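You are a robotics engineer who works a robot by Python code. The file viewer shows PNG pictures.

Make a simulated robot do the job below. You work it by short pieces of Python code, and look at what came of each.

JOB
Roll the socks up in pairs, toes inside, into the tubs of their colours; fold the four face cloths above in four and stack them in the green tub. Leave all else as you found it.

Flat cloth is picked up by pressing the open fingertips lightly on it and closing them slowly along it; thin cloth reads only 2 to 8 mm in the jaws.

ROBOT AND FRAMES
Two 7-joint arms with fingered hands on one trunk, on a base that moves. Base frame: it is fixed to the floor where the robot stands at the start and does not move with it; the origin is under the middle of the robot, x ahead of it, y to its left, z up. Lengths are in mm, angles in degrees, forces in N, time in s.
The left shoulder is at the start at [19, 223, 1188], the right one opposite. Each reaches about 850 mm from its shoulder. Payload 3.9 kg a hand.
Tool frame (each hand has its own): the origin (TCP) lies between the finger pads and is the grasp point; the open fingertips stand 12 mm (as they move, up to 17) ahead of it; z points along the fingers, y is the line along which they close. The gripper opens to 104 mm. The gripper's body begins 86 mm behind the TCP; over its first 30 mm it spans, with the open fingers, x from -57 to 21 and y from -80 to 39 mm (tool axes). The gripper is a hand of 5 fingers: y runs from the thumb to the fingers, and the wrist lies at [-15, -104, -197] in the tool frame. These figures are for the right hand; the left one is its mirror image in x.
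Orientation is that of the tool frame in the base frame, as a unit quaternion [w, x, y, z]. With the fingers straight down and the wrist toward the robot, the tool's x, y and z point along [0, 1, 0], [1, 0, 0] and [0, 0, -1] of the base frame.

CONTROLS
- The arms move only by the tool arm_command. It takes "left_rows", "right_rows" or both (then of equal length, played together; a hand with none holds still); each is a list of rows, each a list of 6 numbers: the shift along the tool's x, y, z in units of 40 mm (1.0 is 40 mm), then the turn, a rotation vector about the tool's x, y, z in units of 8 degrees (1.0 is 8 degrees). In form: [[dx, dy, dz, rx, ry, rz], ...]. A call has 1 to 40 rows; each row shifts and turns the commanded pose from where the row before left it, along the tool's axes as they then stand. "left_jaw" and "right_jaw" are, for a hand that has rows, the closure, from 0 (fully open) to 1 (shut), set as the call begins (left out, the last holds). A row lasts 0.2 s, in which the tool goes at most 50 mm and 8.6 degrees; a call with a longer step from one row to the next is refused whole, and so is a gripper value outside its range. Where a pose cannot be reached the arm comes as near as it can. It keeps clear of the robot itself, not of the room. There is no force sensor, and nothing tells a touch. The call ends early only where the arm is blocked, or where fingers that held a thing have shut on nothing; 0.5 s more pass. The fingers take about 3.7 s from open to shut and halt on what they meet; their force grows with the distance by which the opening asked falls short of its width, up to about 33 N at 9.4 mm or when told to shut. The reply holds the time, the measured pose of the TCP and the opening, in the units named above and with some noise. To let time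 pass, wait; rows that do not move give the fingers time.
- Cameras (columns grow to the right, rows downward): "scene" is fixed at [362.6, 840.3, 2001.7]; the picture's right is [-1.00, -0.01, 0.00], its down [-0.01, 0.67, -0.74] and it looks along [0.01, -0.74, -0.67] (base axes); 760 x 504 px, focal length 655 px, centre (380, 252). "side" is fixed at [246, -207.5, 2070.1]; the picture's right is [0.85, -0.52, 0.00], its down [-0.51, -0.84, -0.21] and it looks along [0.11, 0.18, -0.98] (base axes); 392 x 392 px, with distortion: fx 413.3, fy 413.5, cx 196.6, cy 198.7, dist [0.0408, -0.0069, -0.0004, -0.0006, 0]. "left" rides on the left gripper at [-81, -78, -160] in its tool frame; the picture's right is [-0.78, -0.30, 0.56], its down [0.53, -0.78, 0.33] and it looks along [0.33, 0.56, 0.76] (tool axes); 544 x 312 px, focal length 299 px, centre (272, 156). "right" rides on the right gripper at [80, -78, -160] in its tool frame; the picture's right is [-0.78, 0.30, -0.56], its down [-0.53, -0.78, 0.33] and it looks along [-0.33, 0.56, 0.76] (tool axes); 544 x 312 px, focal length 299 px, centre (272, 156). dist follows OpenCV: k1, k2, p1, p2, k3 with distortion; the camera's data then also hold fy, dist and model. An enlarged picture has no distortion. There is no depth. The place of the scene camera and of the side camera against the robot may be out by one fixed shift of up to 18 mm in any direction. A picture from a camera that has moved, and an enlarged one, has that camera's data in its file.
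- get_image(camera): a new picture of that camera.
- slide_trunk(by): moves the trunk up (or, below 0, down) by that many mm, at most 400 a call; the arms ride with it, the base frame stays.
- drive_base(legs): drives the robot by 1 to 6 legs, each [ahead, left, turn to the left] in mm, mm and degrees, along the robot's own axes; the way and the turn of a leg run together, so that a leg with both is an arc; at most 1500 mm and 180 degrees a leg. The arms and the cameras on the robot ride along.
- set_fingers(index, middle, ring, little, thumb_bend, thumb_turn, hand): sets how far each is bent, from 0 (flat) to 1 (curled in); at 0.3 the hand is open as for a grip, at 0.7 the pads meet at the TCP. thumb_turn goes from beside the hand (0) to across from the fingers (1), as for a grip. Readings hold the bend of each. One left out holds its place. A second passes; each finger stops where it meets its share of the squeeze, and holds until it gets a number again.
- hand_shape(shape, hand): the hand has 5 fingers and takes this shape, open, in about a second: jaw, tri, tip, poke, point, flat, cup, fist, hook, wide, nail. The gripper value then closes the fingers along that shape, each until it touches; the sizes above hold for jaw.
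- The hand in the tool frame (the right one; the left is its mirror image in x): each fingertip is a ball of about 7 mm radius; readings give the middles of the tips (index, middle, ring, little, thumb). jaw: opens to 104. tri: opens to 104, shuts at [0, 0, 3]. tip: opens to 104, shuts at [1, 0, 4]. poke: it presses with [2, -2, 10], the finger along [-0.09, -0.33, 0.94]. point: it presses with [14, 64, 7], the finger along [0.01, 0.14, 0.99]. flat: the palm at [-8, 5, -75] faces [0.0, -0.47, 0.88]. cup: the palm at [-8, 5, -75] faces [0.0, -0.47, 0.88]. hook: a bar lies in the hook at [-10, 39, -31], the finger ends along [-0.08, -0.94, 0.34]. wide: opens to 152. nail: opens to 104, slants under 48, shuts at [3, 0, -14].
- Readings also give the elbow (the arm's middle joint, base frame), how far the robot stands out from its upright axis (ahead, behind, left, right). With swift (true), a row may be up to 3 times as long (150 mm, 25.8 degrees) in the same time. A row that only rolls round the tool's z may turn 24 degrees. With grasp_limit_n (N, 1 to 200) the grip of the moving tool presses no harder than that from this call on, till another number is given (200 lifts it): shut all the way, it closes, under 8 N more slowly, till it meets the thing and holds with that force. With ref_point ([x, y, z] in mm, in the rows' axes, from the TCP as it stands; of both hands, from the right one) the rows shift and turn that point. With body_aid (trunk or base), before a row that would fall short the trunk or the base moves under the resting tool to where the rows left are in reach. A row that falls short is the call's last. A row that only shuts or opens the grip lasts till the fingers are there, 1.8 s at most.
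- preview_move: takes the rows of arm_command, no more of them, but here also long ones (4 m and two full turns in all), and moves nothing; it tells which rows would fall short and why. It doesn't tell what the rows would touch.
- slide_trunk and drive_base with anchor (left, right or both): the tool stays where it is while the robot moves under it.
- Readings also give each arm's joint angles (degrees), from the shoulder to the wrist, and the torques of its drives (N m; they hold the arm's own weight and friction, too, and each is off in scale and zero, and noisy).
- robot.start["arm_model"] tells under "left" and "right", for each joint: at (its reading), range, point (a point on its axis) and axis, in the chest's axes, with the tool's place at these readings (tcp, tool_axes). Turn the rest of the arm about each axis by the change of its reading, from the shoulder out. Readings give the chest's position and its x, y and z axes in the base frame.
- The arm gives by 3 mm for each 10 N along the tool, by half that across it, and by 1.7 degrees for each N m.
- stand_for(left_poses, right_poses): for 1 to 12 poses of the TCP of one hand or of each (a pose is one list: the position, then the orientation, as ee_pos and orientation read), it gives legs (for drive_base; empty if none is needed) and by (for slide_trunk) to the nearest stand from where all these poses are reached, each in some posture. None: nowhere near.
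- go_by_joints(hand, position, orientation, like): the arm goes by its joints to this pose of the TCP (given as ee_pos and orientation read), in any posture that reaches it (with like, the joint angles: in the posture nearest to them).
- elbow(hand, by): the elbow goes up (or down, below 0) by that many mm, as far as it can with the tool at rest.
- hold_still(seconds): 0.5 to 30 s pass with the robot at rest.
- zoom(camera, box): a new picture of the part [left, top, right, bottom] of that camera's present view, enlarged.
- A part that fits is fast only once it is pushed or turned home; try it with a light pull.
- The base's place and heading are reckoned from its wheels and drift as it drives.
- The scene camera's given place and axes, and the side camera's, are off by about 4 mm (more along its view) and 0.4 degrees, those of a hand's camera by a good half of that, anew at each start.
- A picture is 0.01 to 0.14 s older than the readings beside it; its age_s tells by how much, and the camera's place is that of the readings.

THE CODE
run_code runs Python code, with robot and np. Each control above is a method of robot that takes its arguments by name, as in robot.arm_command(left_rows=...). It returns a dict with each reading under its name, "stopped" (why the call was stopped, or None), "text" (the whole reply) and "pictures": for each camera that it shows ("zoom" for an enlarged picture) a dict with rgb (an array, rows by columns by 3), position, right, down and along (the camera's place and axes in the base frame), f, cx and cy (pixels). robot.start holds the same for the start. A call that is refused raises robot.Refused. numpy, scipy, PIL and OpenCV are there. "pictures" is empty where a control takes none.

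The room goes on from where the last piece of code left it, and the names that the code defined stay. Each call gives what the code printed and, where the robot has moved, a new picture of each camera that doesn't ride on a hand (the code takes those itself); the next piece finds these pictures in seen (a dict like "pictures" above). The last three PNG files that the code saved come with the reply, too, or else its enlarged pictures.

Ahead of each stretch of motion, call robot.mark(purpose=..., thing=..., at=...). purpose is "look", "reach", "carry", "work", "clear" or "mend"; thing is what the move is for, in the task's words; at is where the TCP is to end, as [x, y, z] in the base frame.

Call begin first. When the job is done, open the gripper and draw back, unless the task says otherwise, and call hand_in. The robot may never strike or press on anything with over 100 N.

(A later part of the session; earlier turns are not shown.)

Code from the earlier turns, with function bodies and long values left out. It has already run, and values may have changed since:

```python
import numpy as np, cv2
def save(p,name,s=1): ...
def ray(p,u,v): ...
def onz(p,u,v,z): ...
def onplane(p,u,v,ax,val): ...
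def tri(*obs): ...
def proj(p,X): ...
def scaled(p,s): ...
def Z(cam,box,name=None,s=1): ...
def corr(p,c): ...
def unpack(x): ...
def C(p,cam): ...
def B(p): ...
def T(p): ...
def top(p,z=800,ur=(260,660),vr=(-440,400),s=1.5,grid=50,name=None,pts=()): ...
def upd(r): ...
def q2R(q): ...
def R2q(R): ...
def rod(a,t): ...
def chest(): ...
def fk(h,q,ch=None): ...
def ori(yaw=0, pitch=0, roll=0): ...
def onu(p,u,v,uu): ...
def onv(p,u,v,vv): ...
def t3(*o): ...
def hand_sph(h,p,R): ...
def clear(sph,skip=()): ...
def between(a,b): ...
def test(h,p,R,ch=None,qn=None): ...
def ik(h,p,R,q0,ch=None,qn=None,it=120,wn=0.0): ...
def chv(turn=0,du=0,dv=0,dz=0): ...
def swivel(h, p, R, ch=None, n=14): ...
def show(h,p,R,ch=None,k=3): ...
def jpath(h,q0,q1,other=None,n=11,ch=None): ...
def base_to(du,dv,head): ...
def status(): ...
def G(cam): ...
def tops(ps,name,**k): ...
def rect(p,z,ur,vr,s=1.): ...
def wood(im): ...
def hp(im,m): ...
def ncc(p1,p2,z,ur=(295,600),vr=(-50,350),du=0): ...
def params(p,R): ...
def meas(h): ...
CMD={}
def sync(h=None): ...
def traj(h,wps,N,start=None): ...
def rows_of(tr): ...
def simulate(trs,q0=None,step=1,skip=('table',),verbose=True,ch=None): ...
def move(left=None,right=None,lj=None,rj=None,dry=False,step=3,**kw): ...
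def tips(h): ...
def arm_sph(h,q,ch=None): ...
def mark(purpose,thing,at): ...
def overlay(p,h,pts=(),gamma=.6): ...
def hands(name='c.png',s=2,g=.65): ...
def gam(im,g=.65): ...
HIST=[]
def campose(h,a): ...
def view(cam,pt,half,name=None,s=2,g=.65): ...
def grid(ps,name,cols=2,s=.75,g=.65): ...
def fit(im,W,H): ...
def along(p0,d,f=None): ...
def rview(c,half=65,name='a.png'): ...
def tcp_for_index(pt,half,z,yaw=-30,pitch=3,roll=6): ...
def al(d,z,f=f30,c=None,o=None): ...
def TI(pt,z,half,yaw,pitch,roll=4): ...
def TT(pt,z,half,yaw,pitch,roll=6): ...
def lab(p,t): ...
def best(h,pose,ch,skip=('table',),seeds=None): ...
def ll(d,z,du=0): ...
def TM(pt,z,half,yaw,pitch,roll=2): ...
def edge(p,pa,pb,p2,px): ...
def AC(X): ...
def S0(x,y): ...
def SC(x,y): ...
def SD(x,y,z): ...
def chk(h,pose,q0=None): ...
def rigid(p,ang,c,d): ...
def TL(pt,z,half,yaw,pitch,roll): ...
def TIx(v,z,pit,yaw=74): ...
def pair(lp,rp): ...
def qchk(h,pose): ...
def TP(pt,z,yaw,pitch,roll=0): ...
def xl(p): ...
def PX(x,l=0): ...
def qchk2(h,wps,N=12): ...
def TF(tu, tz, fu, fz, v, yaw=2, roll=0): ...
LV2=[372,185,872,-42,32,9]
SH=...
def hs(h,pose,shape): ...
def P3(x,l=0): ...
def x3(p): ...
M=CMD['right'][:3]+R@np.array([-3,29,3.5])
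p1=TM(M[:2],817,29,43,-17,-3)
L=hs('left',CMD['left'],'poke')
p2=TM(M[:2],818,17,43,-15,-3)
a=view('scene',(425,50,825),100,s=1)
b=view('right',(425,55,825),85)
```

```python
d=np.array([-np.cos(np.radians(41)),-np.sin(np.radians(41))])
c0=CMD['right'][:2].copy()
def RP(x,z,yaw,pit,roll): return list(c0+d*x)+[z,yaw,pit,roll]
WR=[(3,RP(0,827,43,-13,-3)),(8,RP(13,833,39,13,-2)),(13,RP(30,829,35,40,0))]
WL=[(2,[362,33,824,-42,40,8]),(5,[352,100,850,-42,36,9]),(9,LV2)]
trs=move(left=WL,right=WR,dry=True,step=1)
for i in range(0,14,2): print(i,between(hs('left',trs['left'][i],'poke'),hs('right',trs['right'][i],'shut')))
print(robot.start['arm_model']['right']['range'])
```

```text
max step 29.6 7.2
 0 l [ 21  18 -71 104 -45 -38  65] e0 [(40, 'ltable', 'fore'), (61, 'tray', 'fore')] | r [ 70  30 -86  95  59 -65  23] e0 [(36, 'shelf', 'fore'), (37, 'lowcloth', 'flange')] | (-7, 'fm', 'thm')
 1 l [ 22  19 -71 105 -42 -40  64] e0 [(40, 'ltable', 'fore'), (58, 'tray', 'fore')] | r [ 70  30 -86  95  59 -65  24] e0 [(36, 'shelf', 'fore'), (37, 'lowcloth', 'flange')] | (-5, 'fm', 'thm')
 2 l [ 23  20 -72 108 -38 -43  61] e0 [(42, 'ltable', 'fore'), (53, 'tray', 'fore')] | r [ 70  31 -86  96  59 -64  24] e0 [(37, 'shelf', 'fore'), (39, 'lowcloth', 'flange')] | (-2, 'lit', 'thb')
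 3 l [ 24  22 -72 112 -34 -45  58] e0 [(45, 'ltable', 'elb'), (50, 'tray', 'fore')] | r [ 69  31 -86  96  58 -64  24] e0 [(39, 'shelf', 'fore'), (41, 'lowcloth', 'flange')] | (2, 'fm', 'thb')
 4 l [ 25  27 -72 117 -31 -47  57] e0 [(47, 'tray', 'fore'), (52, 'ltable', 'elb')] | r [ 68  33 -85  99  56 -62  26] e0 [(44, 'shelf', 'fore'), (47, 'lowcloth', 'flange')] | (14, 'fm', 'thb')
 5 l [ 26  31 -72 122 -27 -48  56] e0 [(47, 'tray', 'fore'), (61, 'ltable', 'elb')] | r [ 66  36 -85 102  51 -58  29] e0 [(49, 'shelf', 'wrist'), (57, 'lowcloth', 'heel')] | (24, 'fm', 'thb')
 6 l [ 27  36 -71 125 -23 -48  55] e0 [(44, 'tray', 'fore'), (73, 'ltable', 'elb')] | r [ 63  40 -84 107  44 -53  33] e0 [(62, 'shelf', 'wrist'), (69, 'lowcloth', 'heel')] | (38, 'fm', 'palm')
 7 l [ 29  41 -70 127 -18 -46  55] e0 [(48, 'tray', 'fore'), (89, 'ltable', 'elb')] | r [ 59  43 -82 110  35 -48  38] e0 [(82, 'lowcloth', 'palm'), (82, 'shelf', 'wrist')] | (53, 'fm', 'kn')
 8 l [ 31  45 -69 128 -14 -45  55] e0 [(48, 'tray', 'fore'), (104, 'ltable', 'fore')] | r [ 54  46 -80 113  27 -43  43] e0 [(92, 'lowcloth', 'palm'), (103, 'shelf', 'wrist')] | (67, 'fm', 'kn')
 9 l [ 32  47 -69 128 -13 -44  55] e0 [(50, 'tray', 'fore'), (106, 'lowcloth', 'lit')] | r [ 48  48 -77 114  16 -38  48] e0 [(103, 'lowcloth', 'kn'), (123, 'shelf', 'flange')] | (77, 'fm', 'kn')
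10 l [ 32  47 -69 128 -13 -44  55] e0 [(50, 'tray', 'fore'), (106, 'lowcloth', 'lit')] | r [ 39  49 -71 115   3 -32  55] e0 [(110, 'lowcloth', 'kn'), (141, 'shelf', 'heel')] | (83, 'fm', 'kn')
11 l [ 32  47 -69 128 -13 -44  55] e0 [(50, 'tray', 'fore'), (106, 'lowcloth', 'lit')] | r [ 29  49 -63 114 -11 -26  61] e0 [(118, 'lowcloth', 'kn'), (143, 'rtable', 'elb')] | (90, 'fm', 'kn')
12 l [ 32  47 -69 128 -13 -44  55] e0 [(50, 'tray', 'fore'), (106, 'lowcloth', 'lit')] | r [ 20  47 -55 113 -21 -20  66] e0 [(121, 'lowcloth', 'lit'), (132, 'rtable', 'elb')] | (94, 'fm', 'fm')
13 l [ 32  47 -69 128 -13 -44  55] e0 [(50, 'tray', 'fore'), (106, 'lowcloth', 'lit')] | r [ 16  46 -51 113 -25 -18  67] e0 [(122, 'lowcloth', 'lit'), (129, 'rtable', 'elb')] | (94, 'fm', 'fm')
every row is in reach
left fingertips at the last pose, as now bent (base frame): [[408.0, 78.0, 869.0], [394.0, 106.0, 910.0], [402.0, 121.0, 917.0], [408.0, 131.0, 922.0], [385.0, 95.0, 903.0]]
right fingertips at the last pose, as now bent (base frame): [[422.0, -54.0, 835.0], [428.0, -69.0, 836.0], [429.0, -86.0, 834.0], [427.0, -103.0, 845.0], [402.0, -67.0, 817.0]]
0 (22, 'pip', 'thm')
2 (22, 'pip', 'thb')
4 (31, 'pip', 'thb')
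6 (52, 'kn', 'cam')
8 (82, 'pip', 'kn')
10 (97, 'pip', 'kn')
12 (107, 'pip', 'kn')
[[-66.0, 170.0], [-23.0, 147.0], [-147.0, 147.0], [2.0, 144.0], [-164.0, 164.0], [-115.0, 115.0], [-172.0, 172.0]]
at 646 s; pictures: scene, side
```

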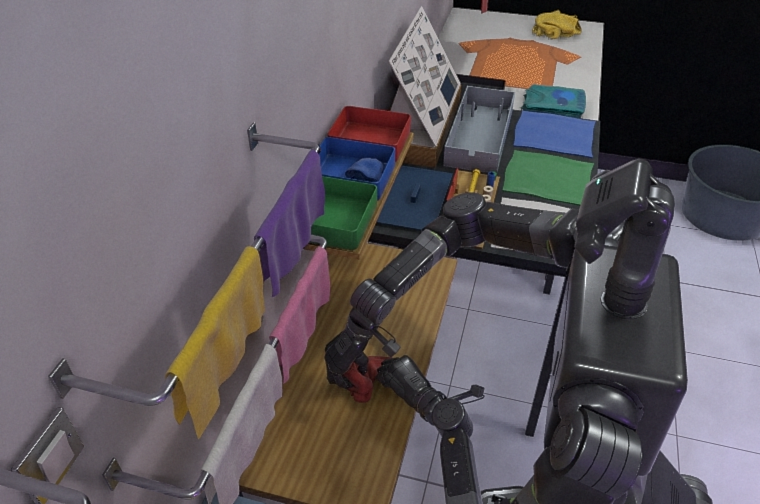

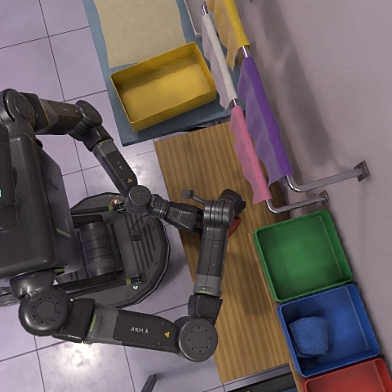

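```python
mark('work','red socks (roll up)',WR[-1][1])
r=move(left=WL,right=WR)
print(tips('right').round())
def look3(c,h=85,name='a.png'):
    a=view('scene',c,h+10,s=1);l=view('left',c,h);b=view('right',c,h);s=view('side',c,h+15,s=1)
    grid([a,s,l,b],name,cols=2,s=.9);return a,s,l,b
A4=look3((410,50,825))
```

```text
left at [372.3 185.4 870.9 -42.3  32.1   9.1] off [ 0.3  0.4 -1.1 -0.3  0.1  0.1] gap 0.0 elb [115. 588. 989.]
right at [4.128e+02 4.760e+01 8.283e+02 3.490e+01 4.000e+01 1.000e-01] off [-1.5  1.1 -0.7 -0.1 -0.   0.1] gap 19.7 elb [  54. -309.  954.]
[[420.  60. 836.]
 [431.  48. 837.]
 [436.  30. 834.]
 [439.  15. 846.]
 [404.  42. 817.]]
at 649 s; pictures: scene, side, a.png
```

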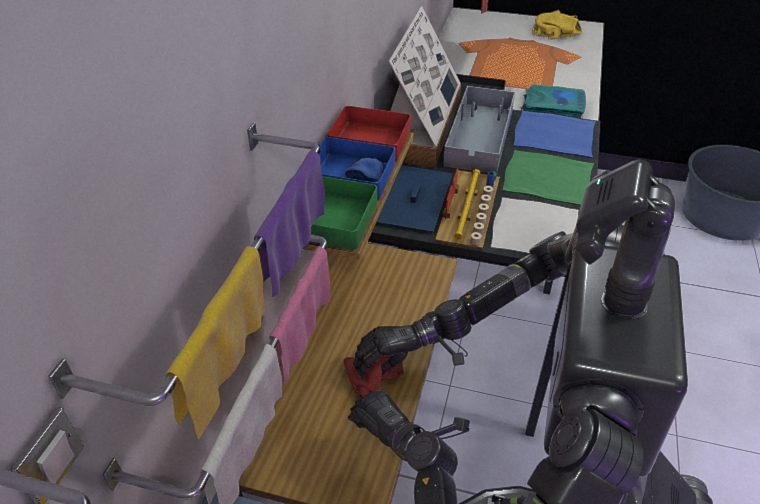

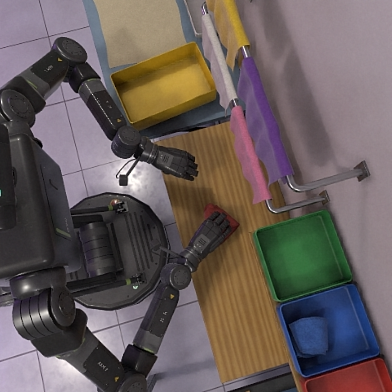

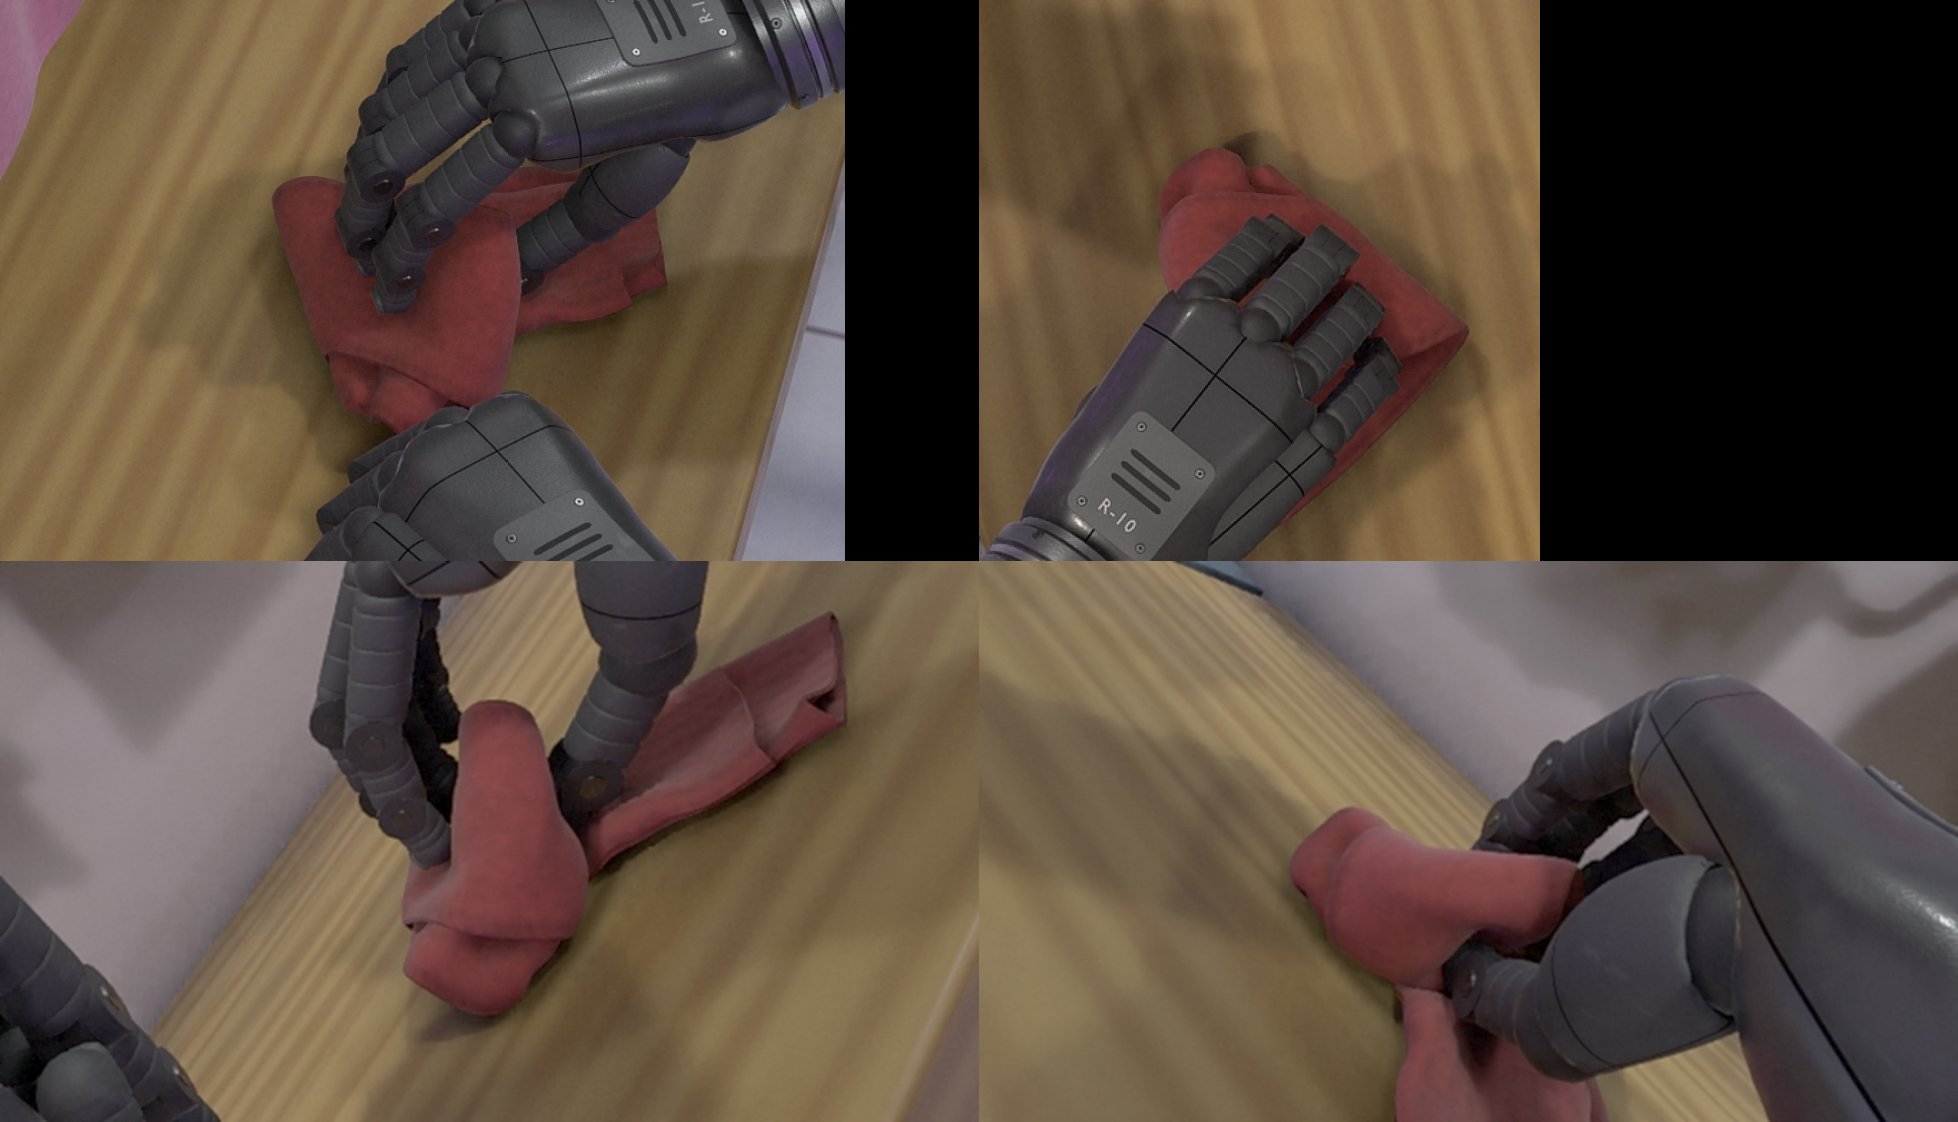

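```python
a,s,l,b=A4
def gp(im,x,y,ox=0,oy=0,sc=.9):
    H,W=im['rgb'].shape[:2]
    k=min(1088*sc/W,624*sc/H) if abs(W/H-1088/624)>=.1 else 1088*sc/W
    return (im,(x-ox)/k,(y-oy)/k)
print('A cuff near',t3(gp(a,666,285),gp(l,846,718,0,562)))
print('B cuff near',t3(gp(a,630,306),gp(l,778,760,0,562)))
print('far back fold',t3(gp(a,275,187),gp(s,1468,328,979)))
print('near back fold',t3(gp(a,327,356),gp(s,1305,197,979)))
print('ridge far',t3(gp(a,510,212),gp(l,497,703,0,562)))
for nm,(x,y,z) in dict(Afar=(833,613,806),Bfar=(722,670,808)).items(): print(nm,T(onz(*gp(l,x,y,0,562),z)).round())
i1=top(s,z=815,ur=(320,520),vr=(-60,140),s=3,grid=20);i2=top(a,z=815,ur=(320,520),vr=(-60,140),s=3,grid=20)
save(np.hstack([np.array(i1),np.array(i2)]),'a.png')
```

```text
A cuff near (array([333.,  14., 809.]), [2.8, 2.8])
B cuff near (array([342.,  27., 811.]), [3.0, 3.0])
far back fold (array([476.,  16., 815.]), [0.5, 0.5])
near back fold (array([435.,  78., 812.]), [2.0, 2.0])
ridge far (array([383.,  40., 863.]), [1.0, 1.0])
Afar [357. -43. 806.]
Bfar [382. -30. 808.]
at 649 s; pictures: a.png
```

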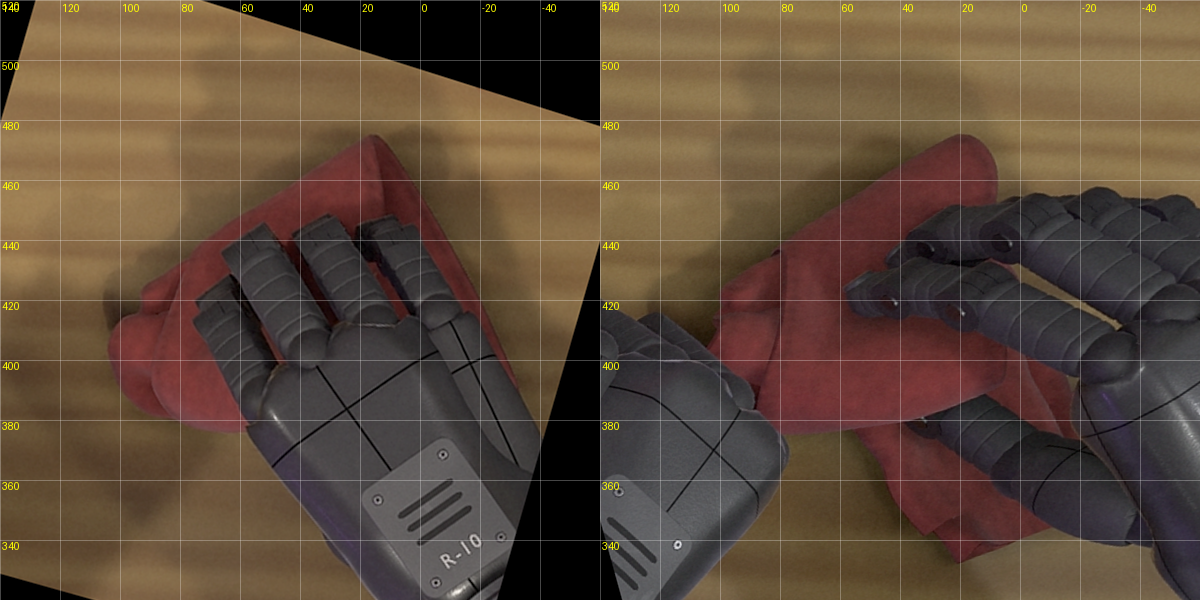

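```python
c0=CMD['right'][:2].copy();d=np.array([-np.cos(np.radians(30)),-np.sin(np.radians(30))]);n=np.array([-np.sin(np.radians(30)),np.cos(np.radians(30))])
p=list(c0-22*d-4*n)+[833,34,43,0]
mark('work','red socks (tighten the roll)',p)
r=move(right=[(1,list(c0-2*d)+[833,35,40.5,0]),(5,p)])
A4=look3((420,45,825))
```

```text
right at [433.6  54.1 831.6  34.   43.1   0. ] off [-1.8  0.1 -1.4  0.   0.1  0. ] gap 19.7 elb [  54. -290.  938.]
at 651 s; pictures: scene, side, a.png
```

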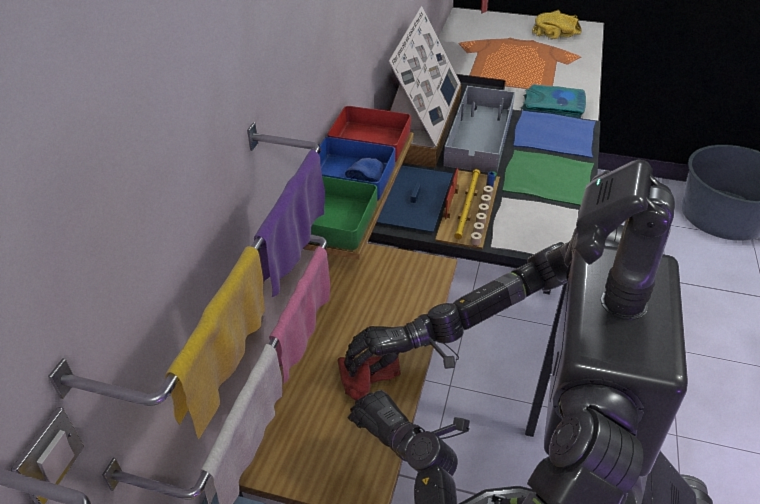

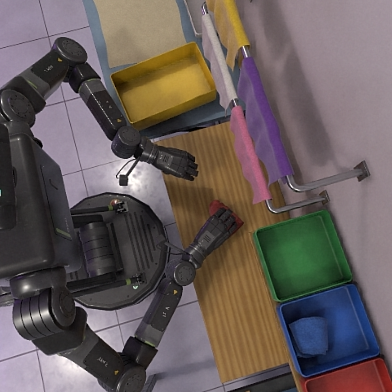

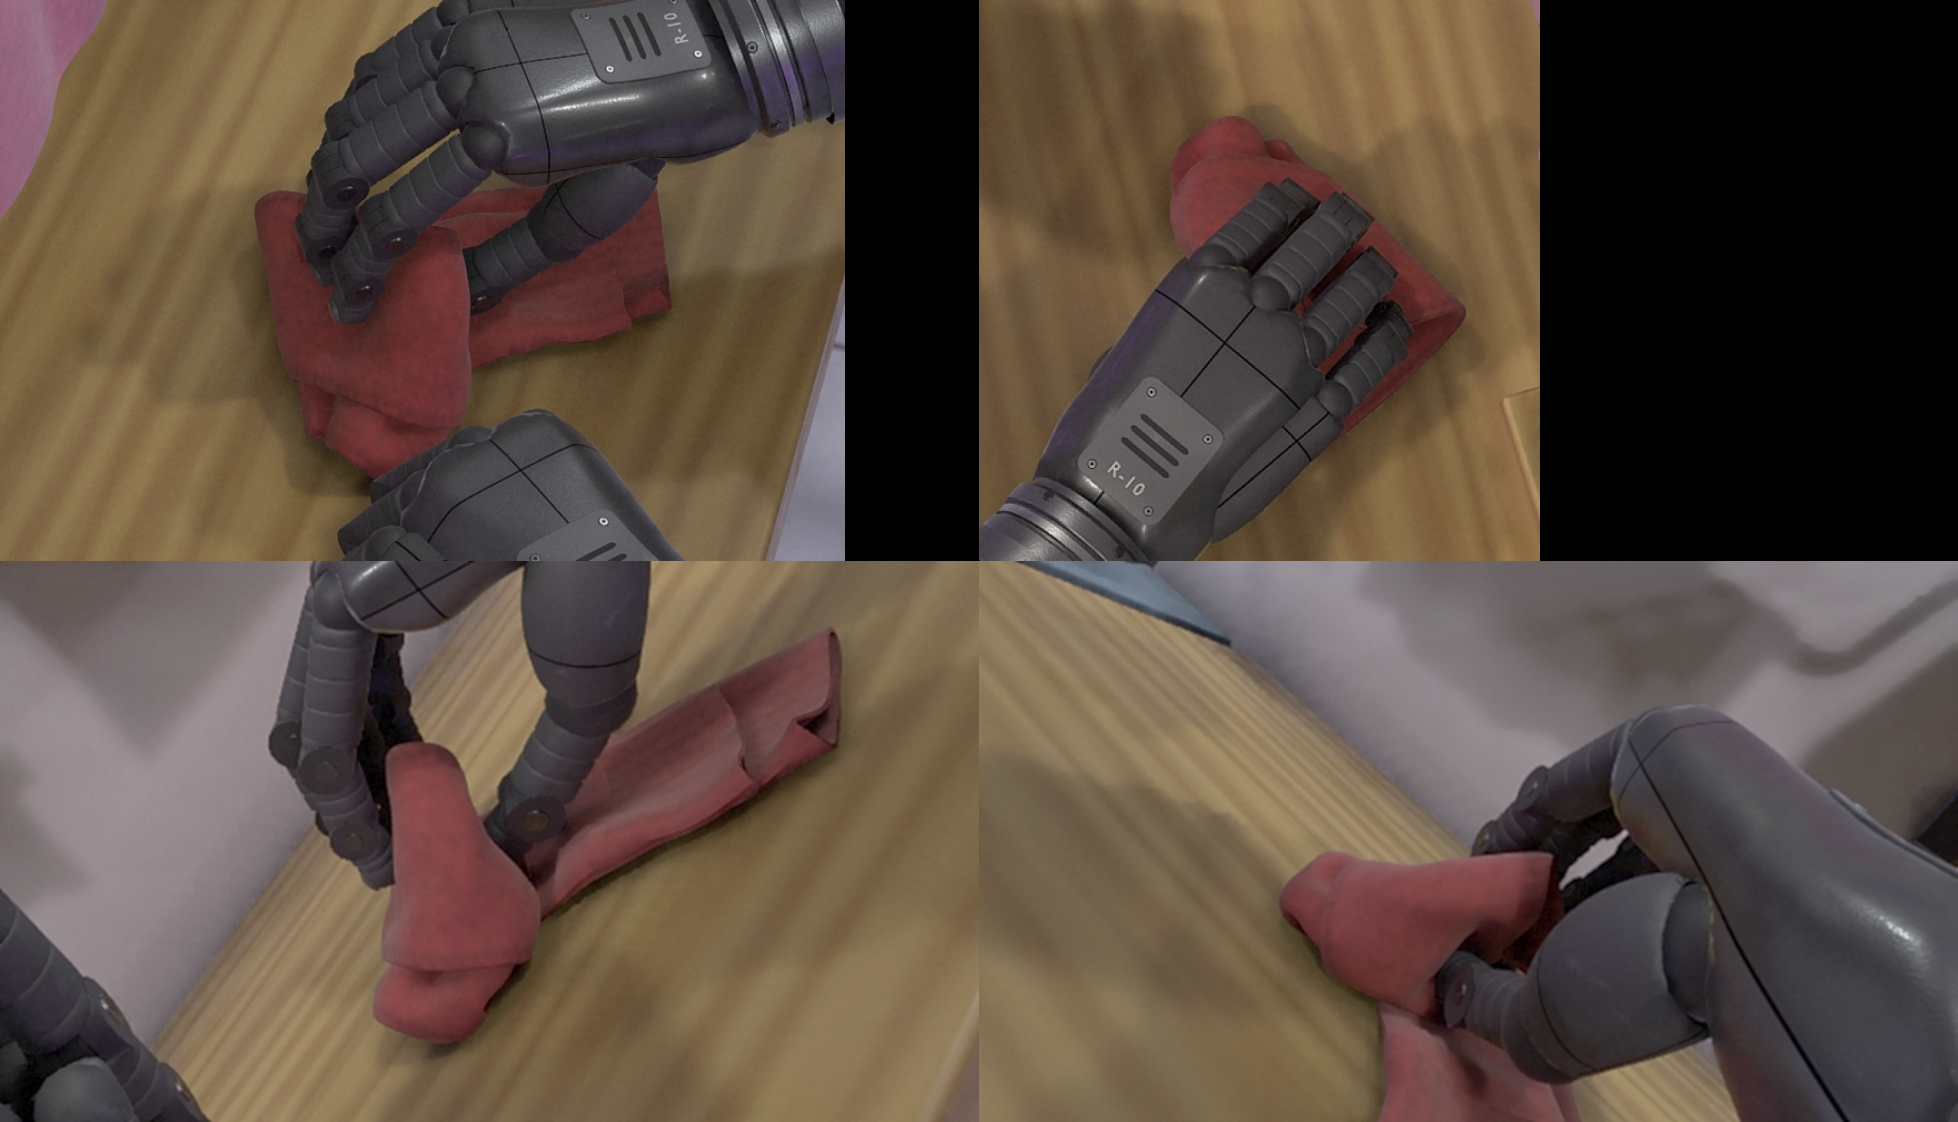

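```python
c0=CMD['right'][:2].copy();YW=33
d=np.array([-np.cos(np.radians(YW)),-np.sin(np.radians(YW))]);n=np.array([-np.sin(np.radians(YW)),np.cos(np.radians(YW))])
def FP(xf,zf,half,pit,l=0,yaw=None,roll=0):
    yaw=YW if yaw is None else yaw
    R=T(ori(yaw,pit,roll).T).T;p=np.r_[c0+d*xf+n*l,zf]-R@np.array([0,half,3.5]);return list(p)+[yaw,pit,roll]
def where(p,half):
    R=T(ori(*p[3:]).T).T
    o=[]
    for y in(half,-half):
        q=np.array(p[:3])+R@np.array([0,y,3.3]);o+=[round((q[:2]-c0)@d),round(q[2])]
    return o
print(where(CMD['right'],17))
W=[(1,CMD['right']),(6,FP(-1,860,31,42)),(9,FP(15,846,31,28)),(12,FP(22,828,31,13))]
for _,p in W[1:]: print(np.round(p),where(p,31))
trs=move(right=W,dry=True,step=2)
for i,p in enumerate(trs['right']): print(i,where(p,min(31,17+max(0,i-.5)*2.8)))
```

```text
[-15, 842, 10, 819]
[415.  41. 842.  33.  42.   0.] [-1, 860, 45, 819]
[398.  30. 835.  33.  28.   0.] [15, 846, 70, 817]
[391.  25. 824.  33.  13.   0.] [22, 828, 82, 814]
max step 7.8 6.1
 0 r [ 15  41 -47 109 -26 -15  64] e0 [(113, 'lowcloth', 'lit'), (133, 'rtable', 'elb')] | (95, 'fm', 'kn')
 2 r [ 14  41 -47 109 -26 -15  64] e0 [(112, 'lowcloth', 'lit'), (132, 'rtable', 'elb')] | (95, 'fm', 'kn')
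 4 r [ 13  43 -47 112 -26 -17  65] e0 [(110, 'lowcloth', 'lit'), (129, 'rtable', 'elb')] | (97, 'fm', 'fm')
 6 r [ 12  45 -46 115 -25 -18  65] e0 [(111, 'lowcloth', 'lit'), (126, 'rtable', 'elb')] | (98, 'fm', 'fm')
 8 r [ 22  51 -57 119 -13 -27  62] e0 [(118, 'lowcloth', 'lit'), (135, 'rtable', 'elb')] | (101, 'fm', 'fm')
10 r [ 36  53 -68 121   6 -38  54] e0 [(125, 'lowcloth', 'kn'), (148, 'shelf', 'heel')] | (104, 'fm', 'kn')
12 r [ 44  52 -73 120  20 -46  48] e0 [(125, 'lowcloth', 'kn'), (137, 'shelf', 'heel')] | (101, 'fm', 'kn')
every row is in reach
right fingertips at the last pose, as now bent (base frame): [[395.0, -68.0, 823.0], [401.0, -83.0, 824.0], [401.0, -101.0, 824.0], [405.0, -115.0, 837.0], [368.0, -83.0, 817.0]]
0 [-15, 842, 10, 819]
1 [-16, 843, 11, 818]
2 [-16, 846, 15, 817]
3 [-14, 850, 21, 817]
4 [-10, 854, 29, 818]
5 [-6, 858, 38, 819]
6 [-1, 860, 45, 819]
7 [5, 858, 53, 818]
8 [11, 852, 62, 818]
9 [15, 846, 70, 817]
10 [18, 839, 76, 816]
11 [21, 832, 81, 815]
12 [22, 828, 82, 814]
at 651 s; pictures: scene, side
```

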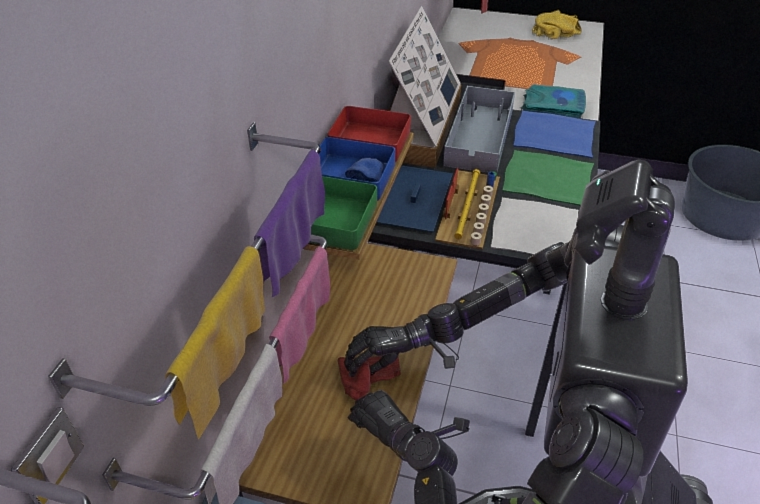

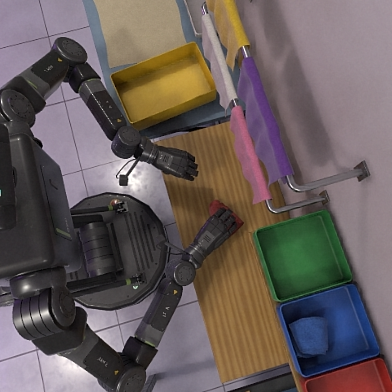

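```python
W=[(1,list(CMD['right'][:2])+[834,34,43,0]),(6,FP(1,861,31,39))]
print(where(W[-1][1],31))
mark('work','red socks (roll up)',FP(22,828,31,13))
r=move(right=W,rj=1-48/104,grasp_limit_n=200)
print(tips('right').round())
A4=look3((415,42,828))
```

```text
[1, 861, 49, 822]
right at [4.108e+02 3.930e+01 8.427e+02 3.280e+01 3.910e+01 1.000e-01] off [-1.7  0.1 -1.5 -0.2  0.1  0.1] gap 51.1 elb [  57. -319.  966.]
[[430.  59. 859.]
 [440.  44. 859.]
 [448.  30. 862.]
 [449.  13. 872.]
 [388.  24. 818.]]
at 654 s; pictures: scene, side, a.png
```

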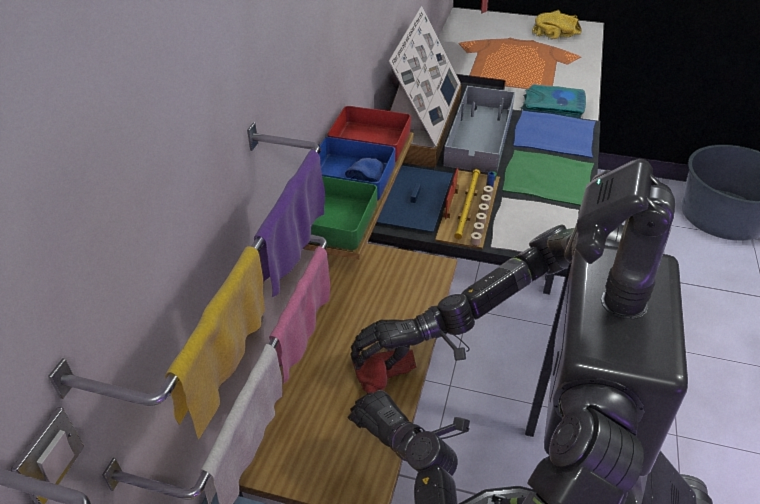

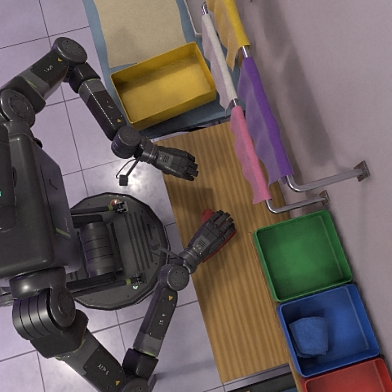

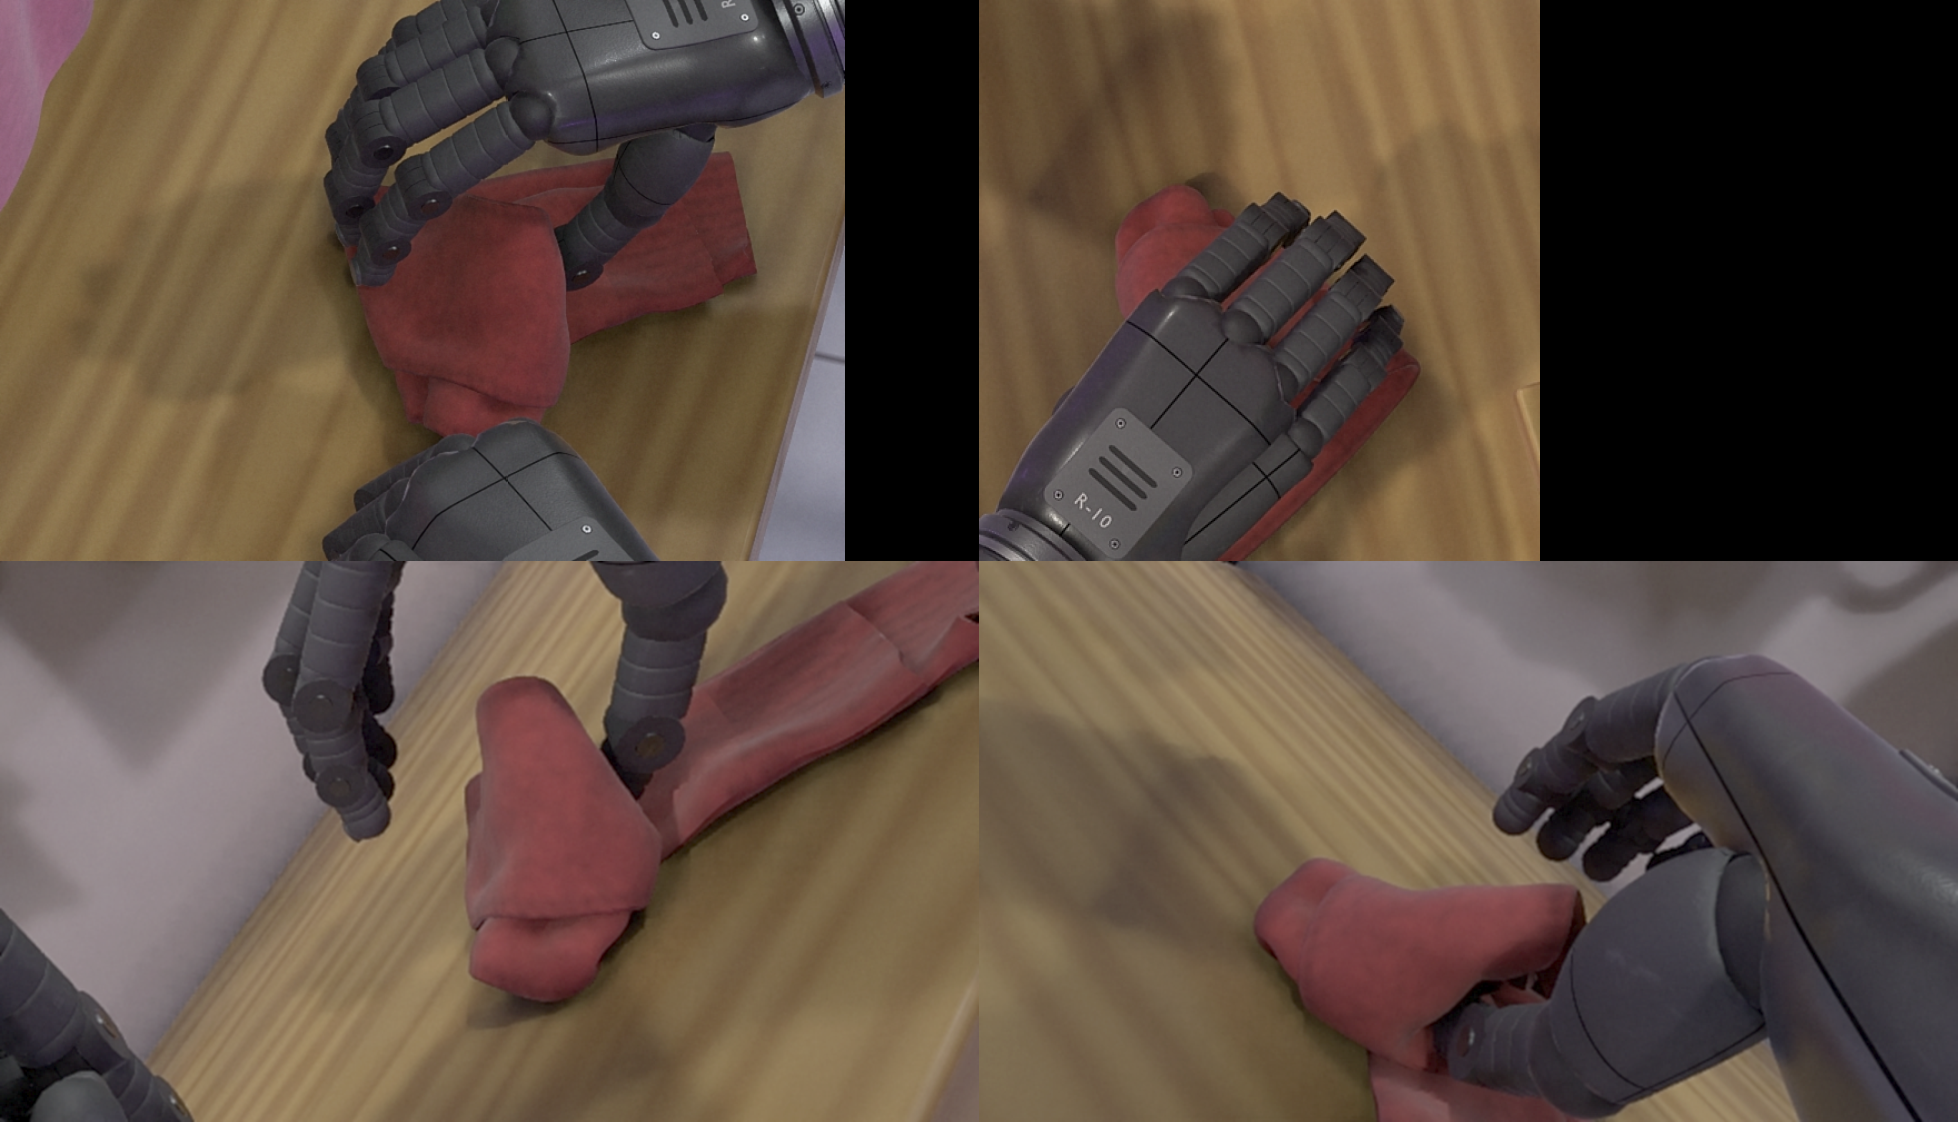

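```python
a,s,l,b=A4
def xl(p): p=np.array(p);return np.round([(p[:2]-c0)@d,(p[:2]-c0)@n,p[2]])
def sh(nm,*a):
    p,e=t3(*a);print(nm,p,xl(p),e)
sh('ridge far back',gp(a,470,200),gp(l,478,705,0,562))
sh('ridge far top',gp(a,535,207),gp(l,525,678,0,562),gp(b,1575,886,979,562))
sh('A near nose',gp(a,562,400),gp(l,645,908,0,562))
sh('A near back',gp(a,385,362),gp(l,478,922,0,562))
sh('far fold',gp(s,1418,365,979),gp(l,472,775,0,562))
print('B end',xl(T(onz(*gp(s,1175,186,979),820))))
print('A cuff near',xl(T(onz(*gp(a,755,272),808))),'far',xl(T(onz(*gp(a,732,153),806))),'B',xl(T(onz(*gp(a,720,293),810))))
print([xl(t) for t in tips('right')])
i1=top(s,z=820,ur=(290,490),vr=(-70,130),s=3,grid=20);i2=top(a,z=820,ur=(290,490),vr=(-70,130),s=3,grid=20)
save(np.hstack([np.array(i1),np.array(i2)]),'a.png')
```

```text
ridge far back [402.  27. 862.] [ 43.  -5. 862.] [2.7, 2.7]
ridge far top [380.  27. 868.] [ 61.   7. 868.] [2.8, 1.5, 3.6]
A near nose [361.  63. 812.] [ 58.  48. 812.] [1.6, 1.6]
A near back [423.  61. 811.] [  7.  13. 811.] [3.1, 3.1]
far fold [458.  -1. 826.] [ 11. -59. 826.] [1.9, 1.9]
B end [ 16.  50. 820.]
A cuff near [138.  15. 808.] far [148. -39. 806.] B [123.  22. 810.]
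[array([  2.,   7., 859.]), array([  2., -10., 859.]), array([  2., -27., 862.]), array([ 11., -42., 872.]), array([ 56.,   1., 818.])]
at 654 s; pictures: a.png
```

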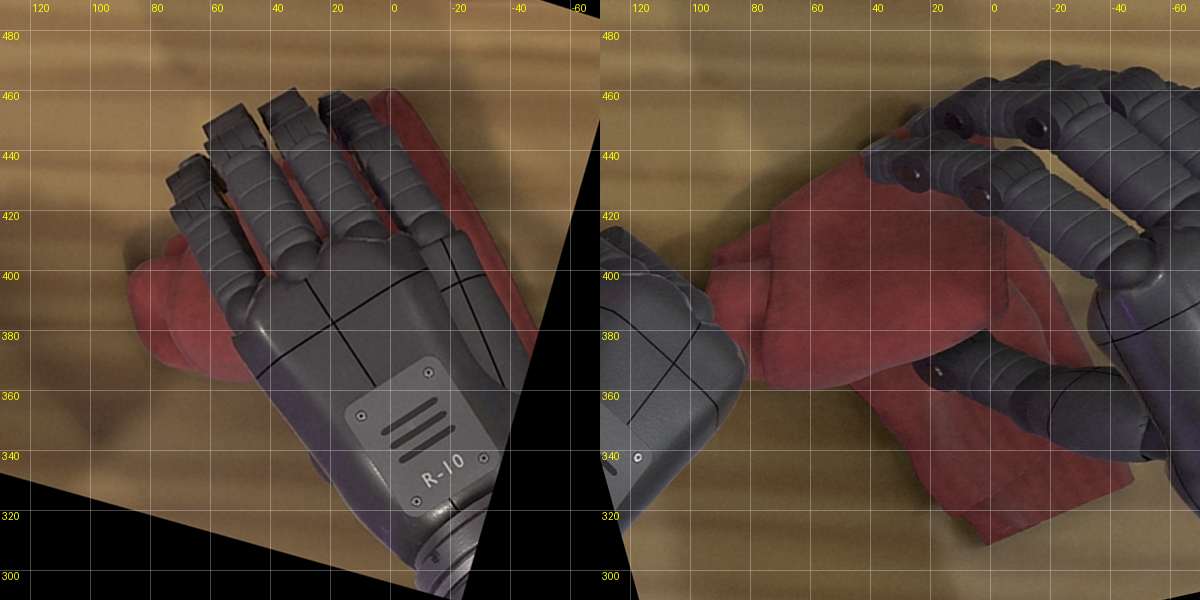

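```python
b=view('right',(405,20,830),38,g=.5);a=view('scene',(400,0,825),55,s=1)
save(np.vstack([gam(b['rgb'],.5),fit(gam(a['rgb'],.6),1088,624)]),'a.png')
print(len(HIST),[h[0] for h in HIST][-14:])
```

```text
143 [603.3, 605.6, 607.6, 611.6, 614.5, 617.6, 621.8, 623.9, 627.0, 628.8, 630.7, 634.4, 637.1, 641.6]
at 654 s; pictures: a.png
```

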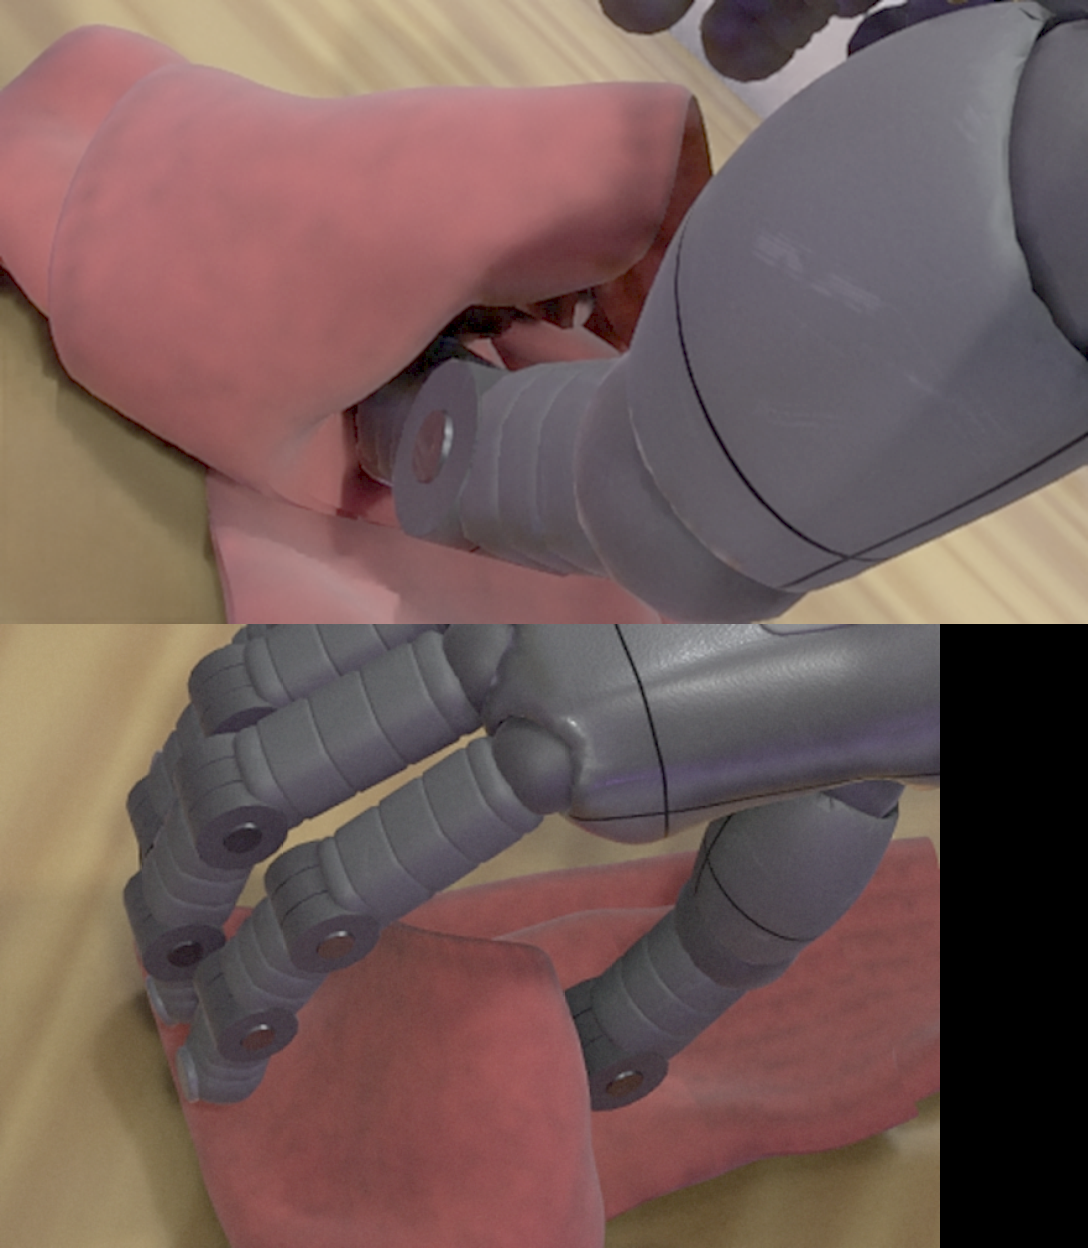

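```python
def XL(x,l,z): return np.r_[c0+d*x+n*l,z]
def FT(F,Tt,roll=0):
    F=XL(*F);Tt=XL(*Tt);v=F-Tt;half=np.linalg.norm(v)/2;yaw=np.degrees(np.arctan2(v[1],v[0]));pit=np.degrees(np.arcsin(v[2]/2/half))
    R=T(ori(yaw,pit,roll).T).T;p=(F+Tt)/2-R@np.array([0,0,3.3]);return list(p)+[yaw,pit,roll],half
def ends(p,half):
    R=T(ori(*p[3:]).T).T
    return [xl(np.array(p[:3])+R@np.array([0,y,3.3])) for y in(half,-half)]
print(ends(CMD['right'],32.5))
th=(53,1,820.5)
W1=[(3,FT((9,6,852),th,1)[0]),(6,FT((19,12,832),th,3)[0]),(8,FT((19,13,818.5),th,4)[0])]
for F in((9,6,852),(19,12,832),(19,13,818.5)): print(np.round(FT(F,th)[0]),FT(F,th)[1])
trs=move(right=W1,dry=True,step=2)
for i,p in enumerate(trs['right']): print(i,ends(p,max(18,32.5-max(0,i-.5)*1.9)))
```

```text
[array([ -0.,  -0., 862.]), array([ 50.,  -0., 821.])]
[406.  39. 839.  39.  35.   0.] 27.171906447652894
[401.  39. 829.  51.  18.   0.] 18.769989344695954
[401.  40. 823.  52.  -3.   0.] 18.05547008526779
max step 4.2 12.5
 0 r [ 17  48 -52 116 -22 -23  66] e0 [(109, 'lowcloth', 'lit'), (130, 'rtable', 'elb')] | (98, 'fm', 'fm')
 2 r [ 22  51 -56 116 -17 -19  65] e0 [(112, 'lowcloth', 'lit'), (136, 'rtable', 'elb')] | (96, 'fm', 'fm')
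 4 r [ 38  56 -72 114  -3 -15  60] e0 [(117, 'lowcloth', 'kn'), (150, 'shelf', 'heel')] | (94, 'fm', 'fm')
 6 r [  75   53 -109  111   26  -13   50] e0 [(111, 'shelf', 'wrist'), (112, 'lowcloth', 'kn')] | (90, 'fm', 'fm')
 8 r [ 105   30 -141  105   63  -12   44] e0 [(50, 'shelf', 'wrist'), (65, 'tubs', 'fore')] | (81, 'fm', 'kn')
every row is in reach
right fingertips at the last pose, as now bent (base frame): [[418.0, -43.0, 816.0], [428.0, -57.0, 815.0], [439.0, -70.0, 817.0], [450.0, -81.0, 829.0], [371.0, -86.0, 820.0]]
0 [array([ -0.,  -0., 862.]), array([ 50.,  -0., 821.])]
1 [array([  2.,   1., 860.]), array([ 51.,   0., 821.])]
2 [array([  5.,   4., 857.]), array([ 52.,   1., 821.])]
3 [array([  9.,   6., 852.]), array([ 53.,   1., 820.])]
4 [array([ 11.,   9., 847.]), array([ 55.,   1., 820.])]
5 [array([ 14.,  12., 840.]), array([ 56.,   0., 820.])]
6 [array([ 16.,  13., 833.]), array([ 56.,   0., 819.])]
7 [array([ 17.,  13., 824.]), array([ 55.,   0., 820.])]
8 [array([ 19.,  13., 818.]), array([ 53.,   1., 821.])]
at 654 s; pictures: scene, side
```

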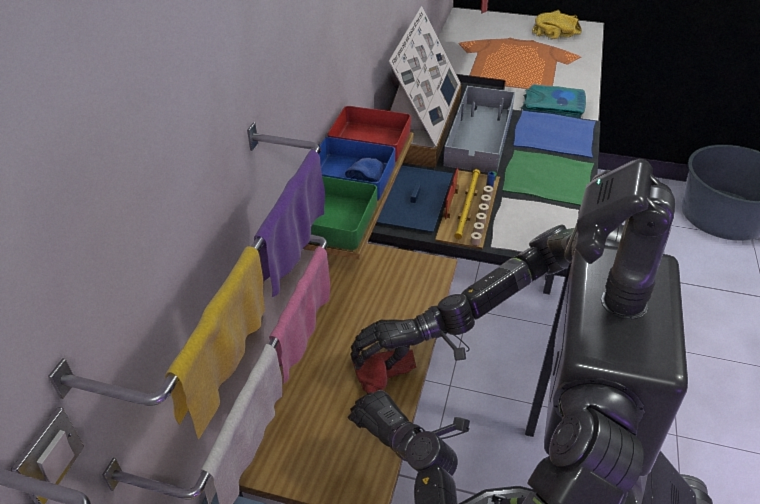

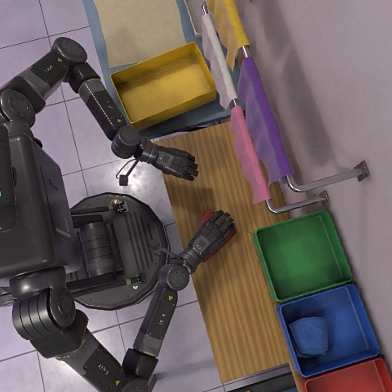

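```python
def TH(x,l,z,half,yaw,pit,roll=0): 
    p=XL(x,l,z);return TT(p[:2],z,half,yaw,pit,roll)
W1=[(3,TH(51,0,821,27.7,35,30,0)),(6,TH(53,0,821,22,41,15,0)),(9,TH(54,0,821,18,49,-3,1))]
trs=move(right=W1,dry=True,step=1)
for i,p in enumerate(trs['right']): print(i,ends(p,max(18,32.5-max(0,i-.5)*1.9)))
```

```text
max step 3.3 8.2
 0 r [ 17  48 -52 116 -22 -23  66] e0 [(109, 'lowcloth', 'lit'), (130, 'rtable', 'elb')] | (98, 'fm', 'fm')
 1 r [ 20  49 -55 117 -19 -24  65] e0 [(110, 'lowcloth', 'lit'), (132, 'rtable', 'elb')] | (98, 'fm', 'fm')
 2 r [ 25  50 -60 117 -12 -26  63] e0 [(112, 'lowcloth', 'lit'), (140, 'rtable', 'elb')] | (97, 'fm', 'fm')
 3 r [ 32  52 -65 117  -5 -29  59] e0 [(114, 'lowcloth', 'lit'), (148, 'shelf', 'palm')] | (97, 'fm', 'fm')
 4 r [ 39  52 -71 117   4 -31  55] e0 [(113, 'lowcloth', 'kn'), (141, 'shelf', 'heel')] | (96, 'fm', 'kn')
 5 r [ 47  53 -77 117  15 -33  50] e0 [(111, 'lowcloth', 'kn'), (132, 'shelf', 'heel')] | (93, 'fm', 'kn')
 6 r [ 54  52 -83 115  26 -35  44] e0 [(110, 'lowcloth', 'kn'), (121, 'shelf', 'flange')] | (90, 'fm', 'kn')
 7 r [ 63  50 -89 113  40 -38  36] e0 [(97, 'shelf', 'wrist'), (103, 'lowcloth', 'palm')] | (87, 'fm', 'kn')
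 8 r [ 70  47 -94 110  53 -42  27] e0 [(72, 'shelf', 'wrist'), (86, 'tubs', 'wrist')] | (83, 'fm', 'kn')
 9 r [ 72  45 -95 108  58 -44  23] e0 [(61, 'shelf', 'wrist'), (75, 'tubs', 'wrist')] | (81, 'fm', 'kn')
every row is in reach
right fingertips at the last pose, as now bent (base frame): [[419.0, -47.0, 816.0], [429.0, -61.0, 816.0], [439.0, -74.0, 819.0], [449.0, -86.0, 831.0], [369.0, -87.0, 820.0]]
0 [array([ -0.,  -0., 862.]), array([ 50.,  -0., 821.])]
1 [array([  0.,   0., 860.]), array([ 51.,  -0., 821.])]
2 [array([  2.,   1., 854.]), array([ 51.,  -0., 821.])]
3 [array([  3.,   2., 849.]), array([ 51.,   0., 821.])]
4 [array([  5.,   3., 843.]), array([ 52.,  -0., 821.])]
5 [array([  8.,   4., 838.]), array([ 52.,  -0., 821.])]
6 [array([ 11.,   6., 832.]), array([ 53.,  -0., 821.])]
7 [array([ 14.,   8., 827.]), array([ 53.,  -0., 821.])]
8 [array([ 18.,   9., 821.]), array([ 54.,   0., 821.])]
9 [array([ 19.,  10., 819.]), array([ 54.,   0., 821.])]
at 654 s; pictures: scene, side
```

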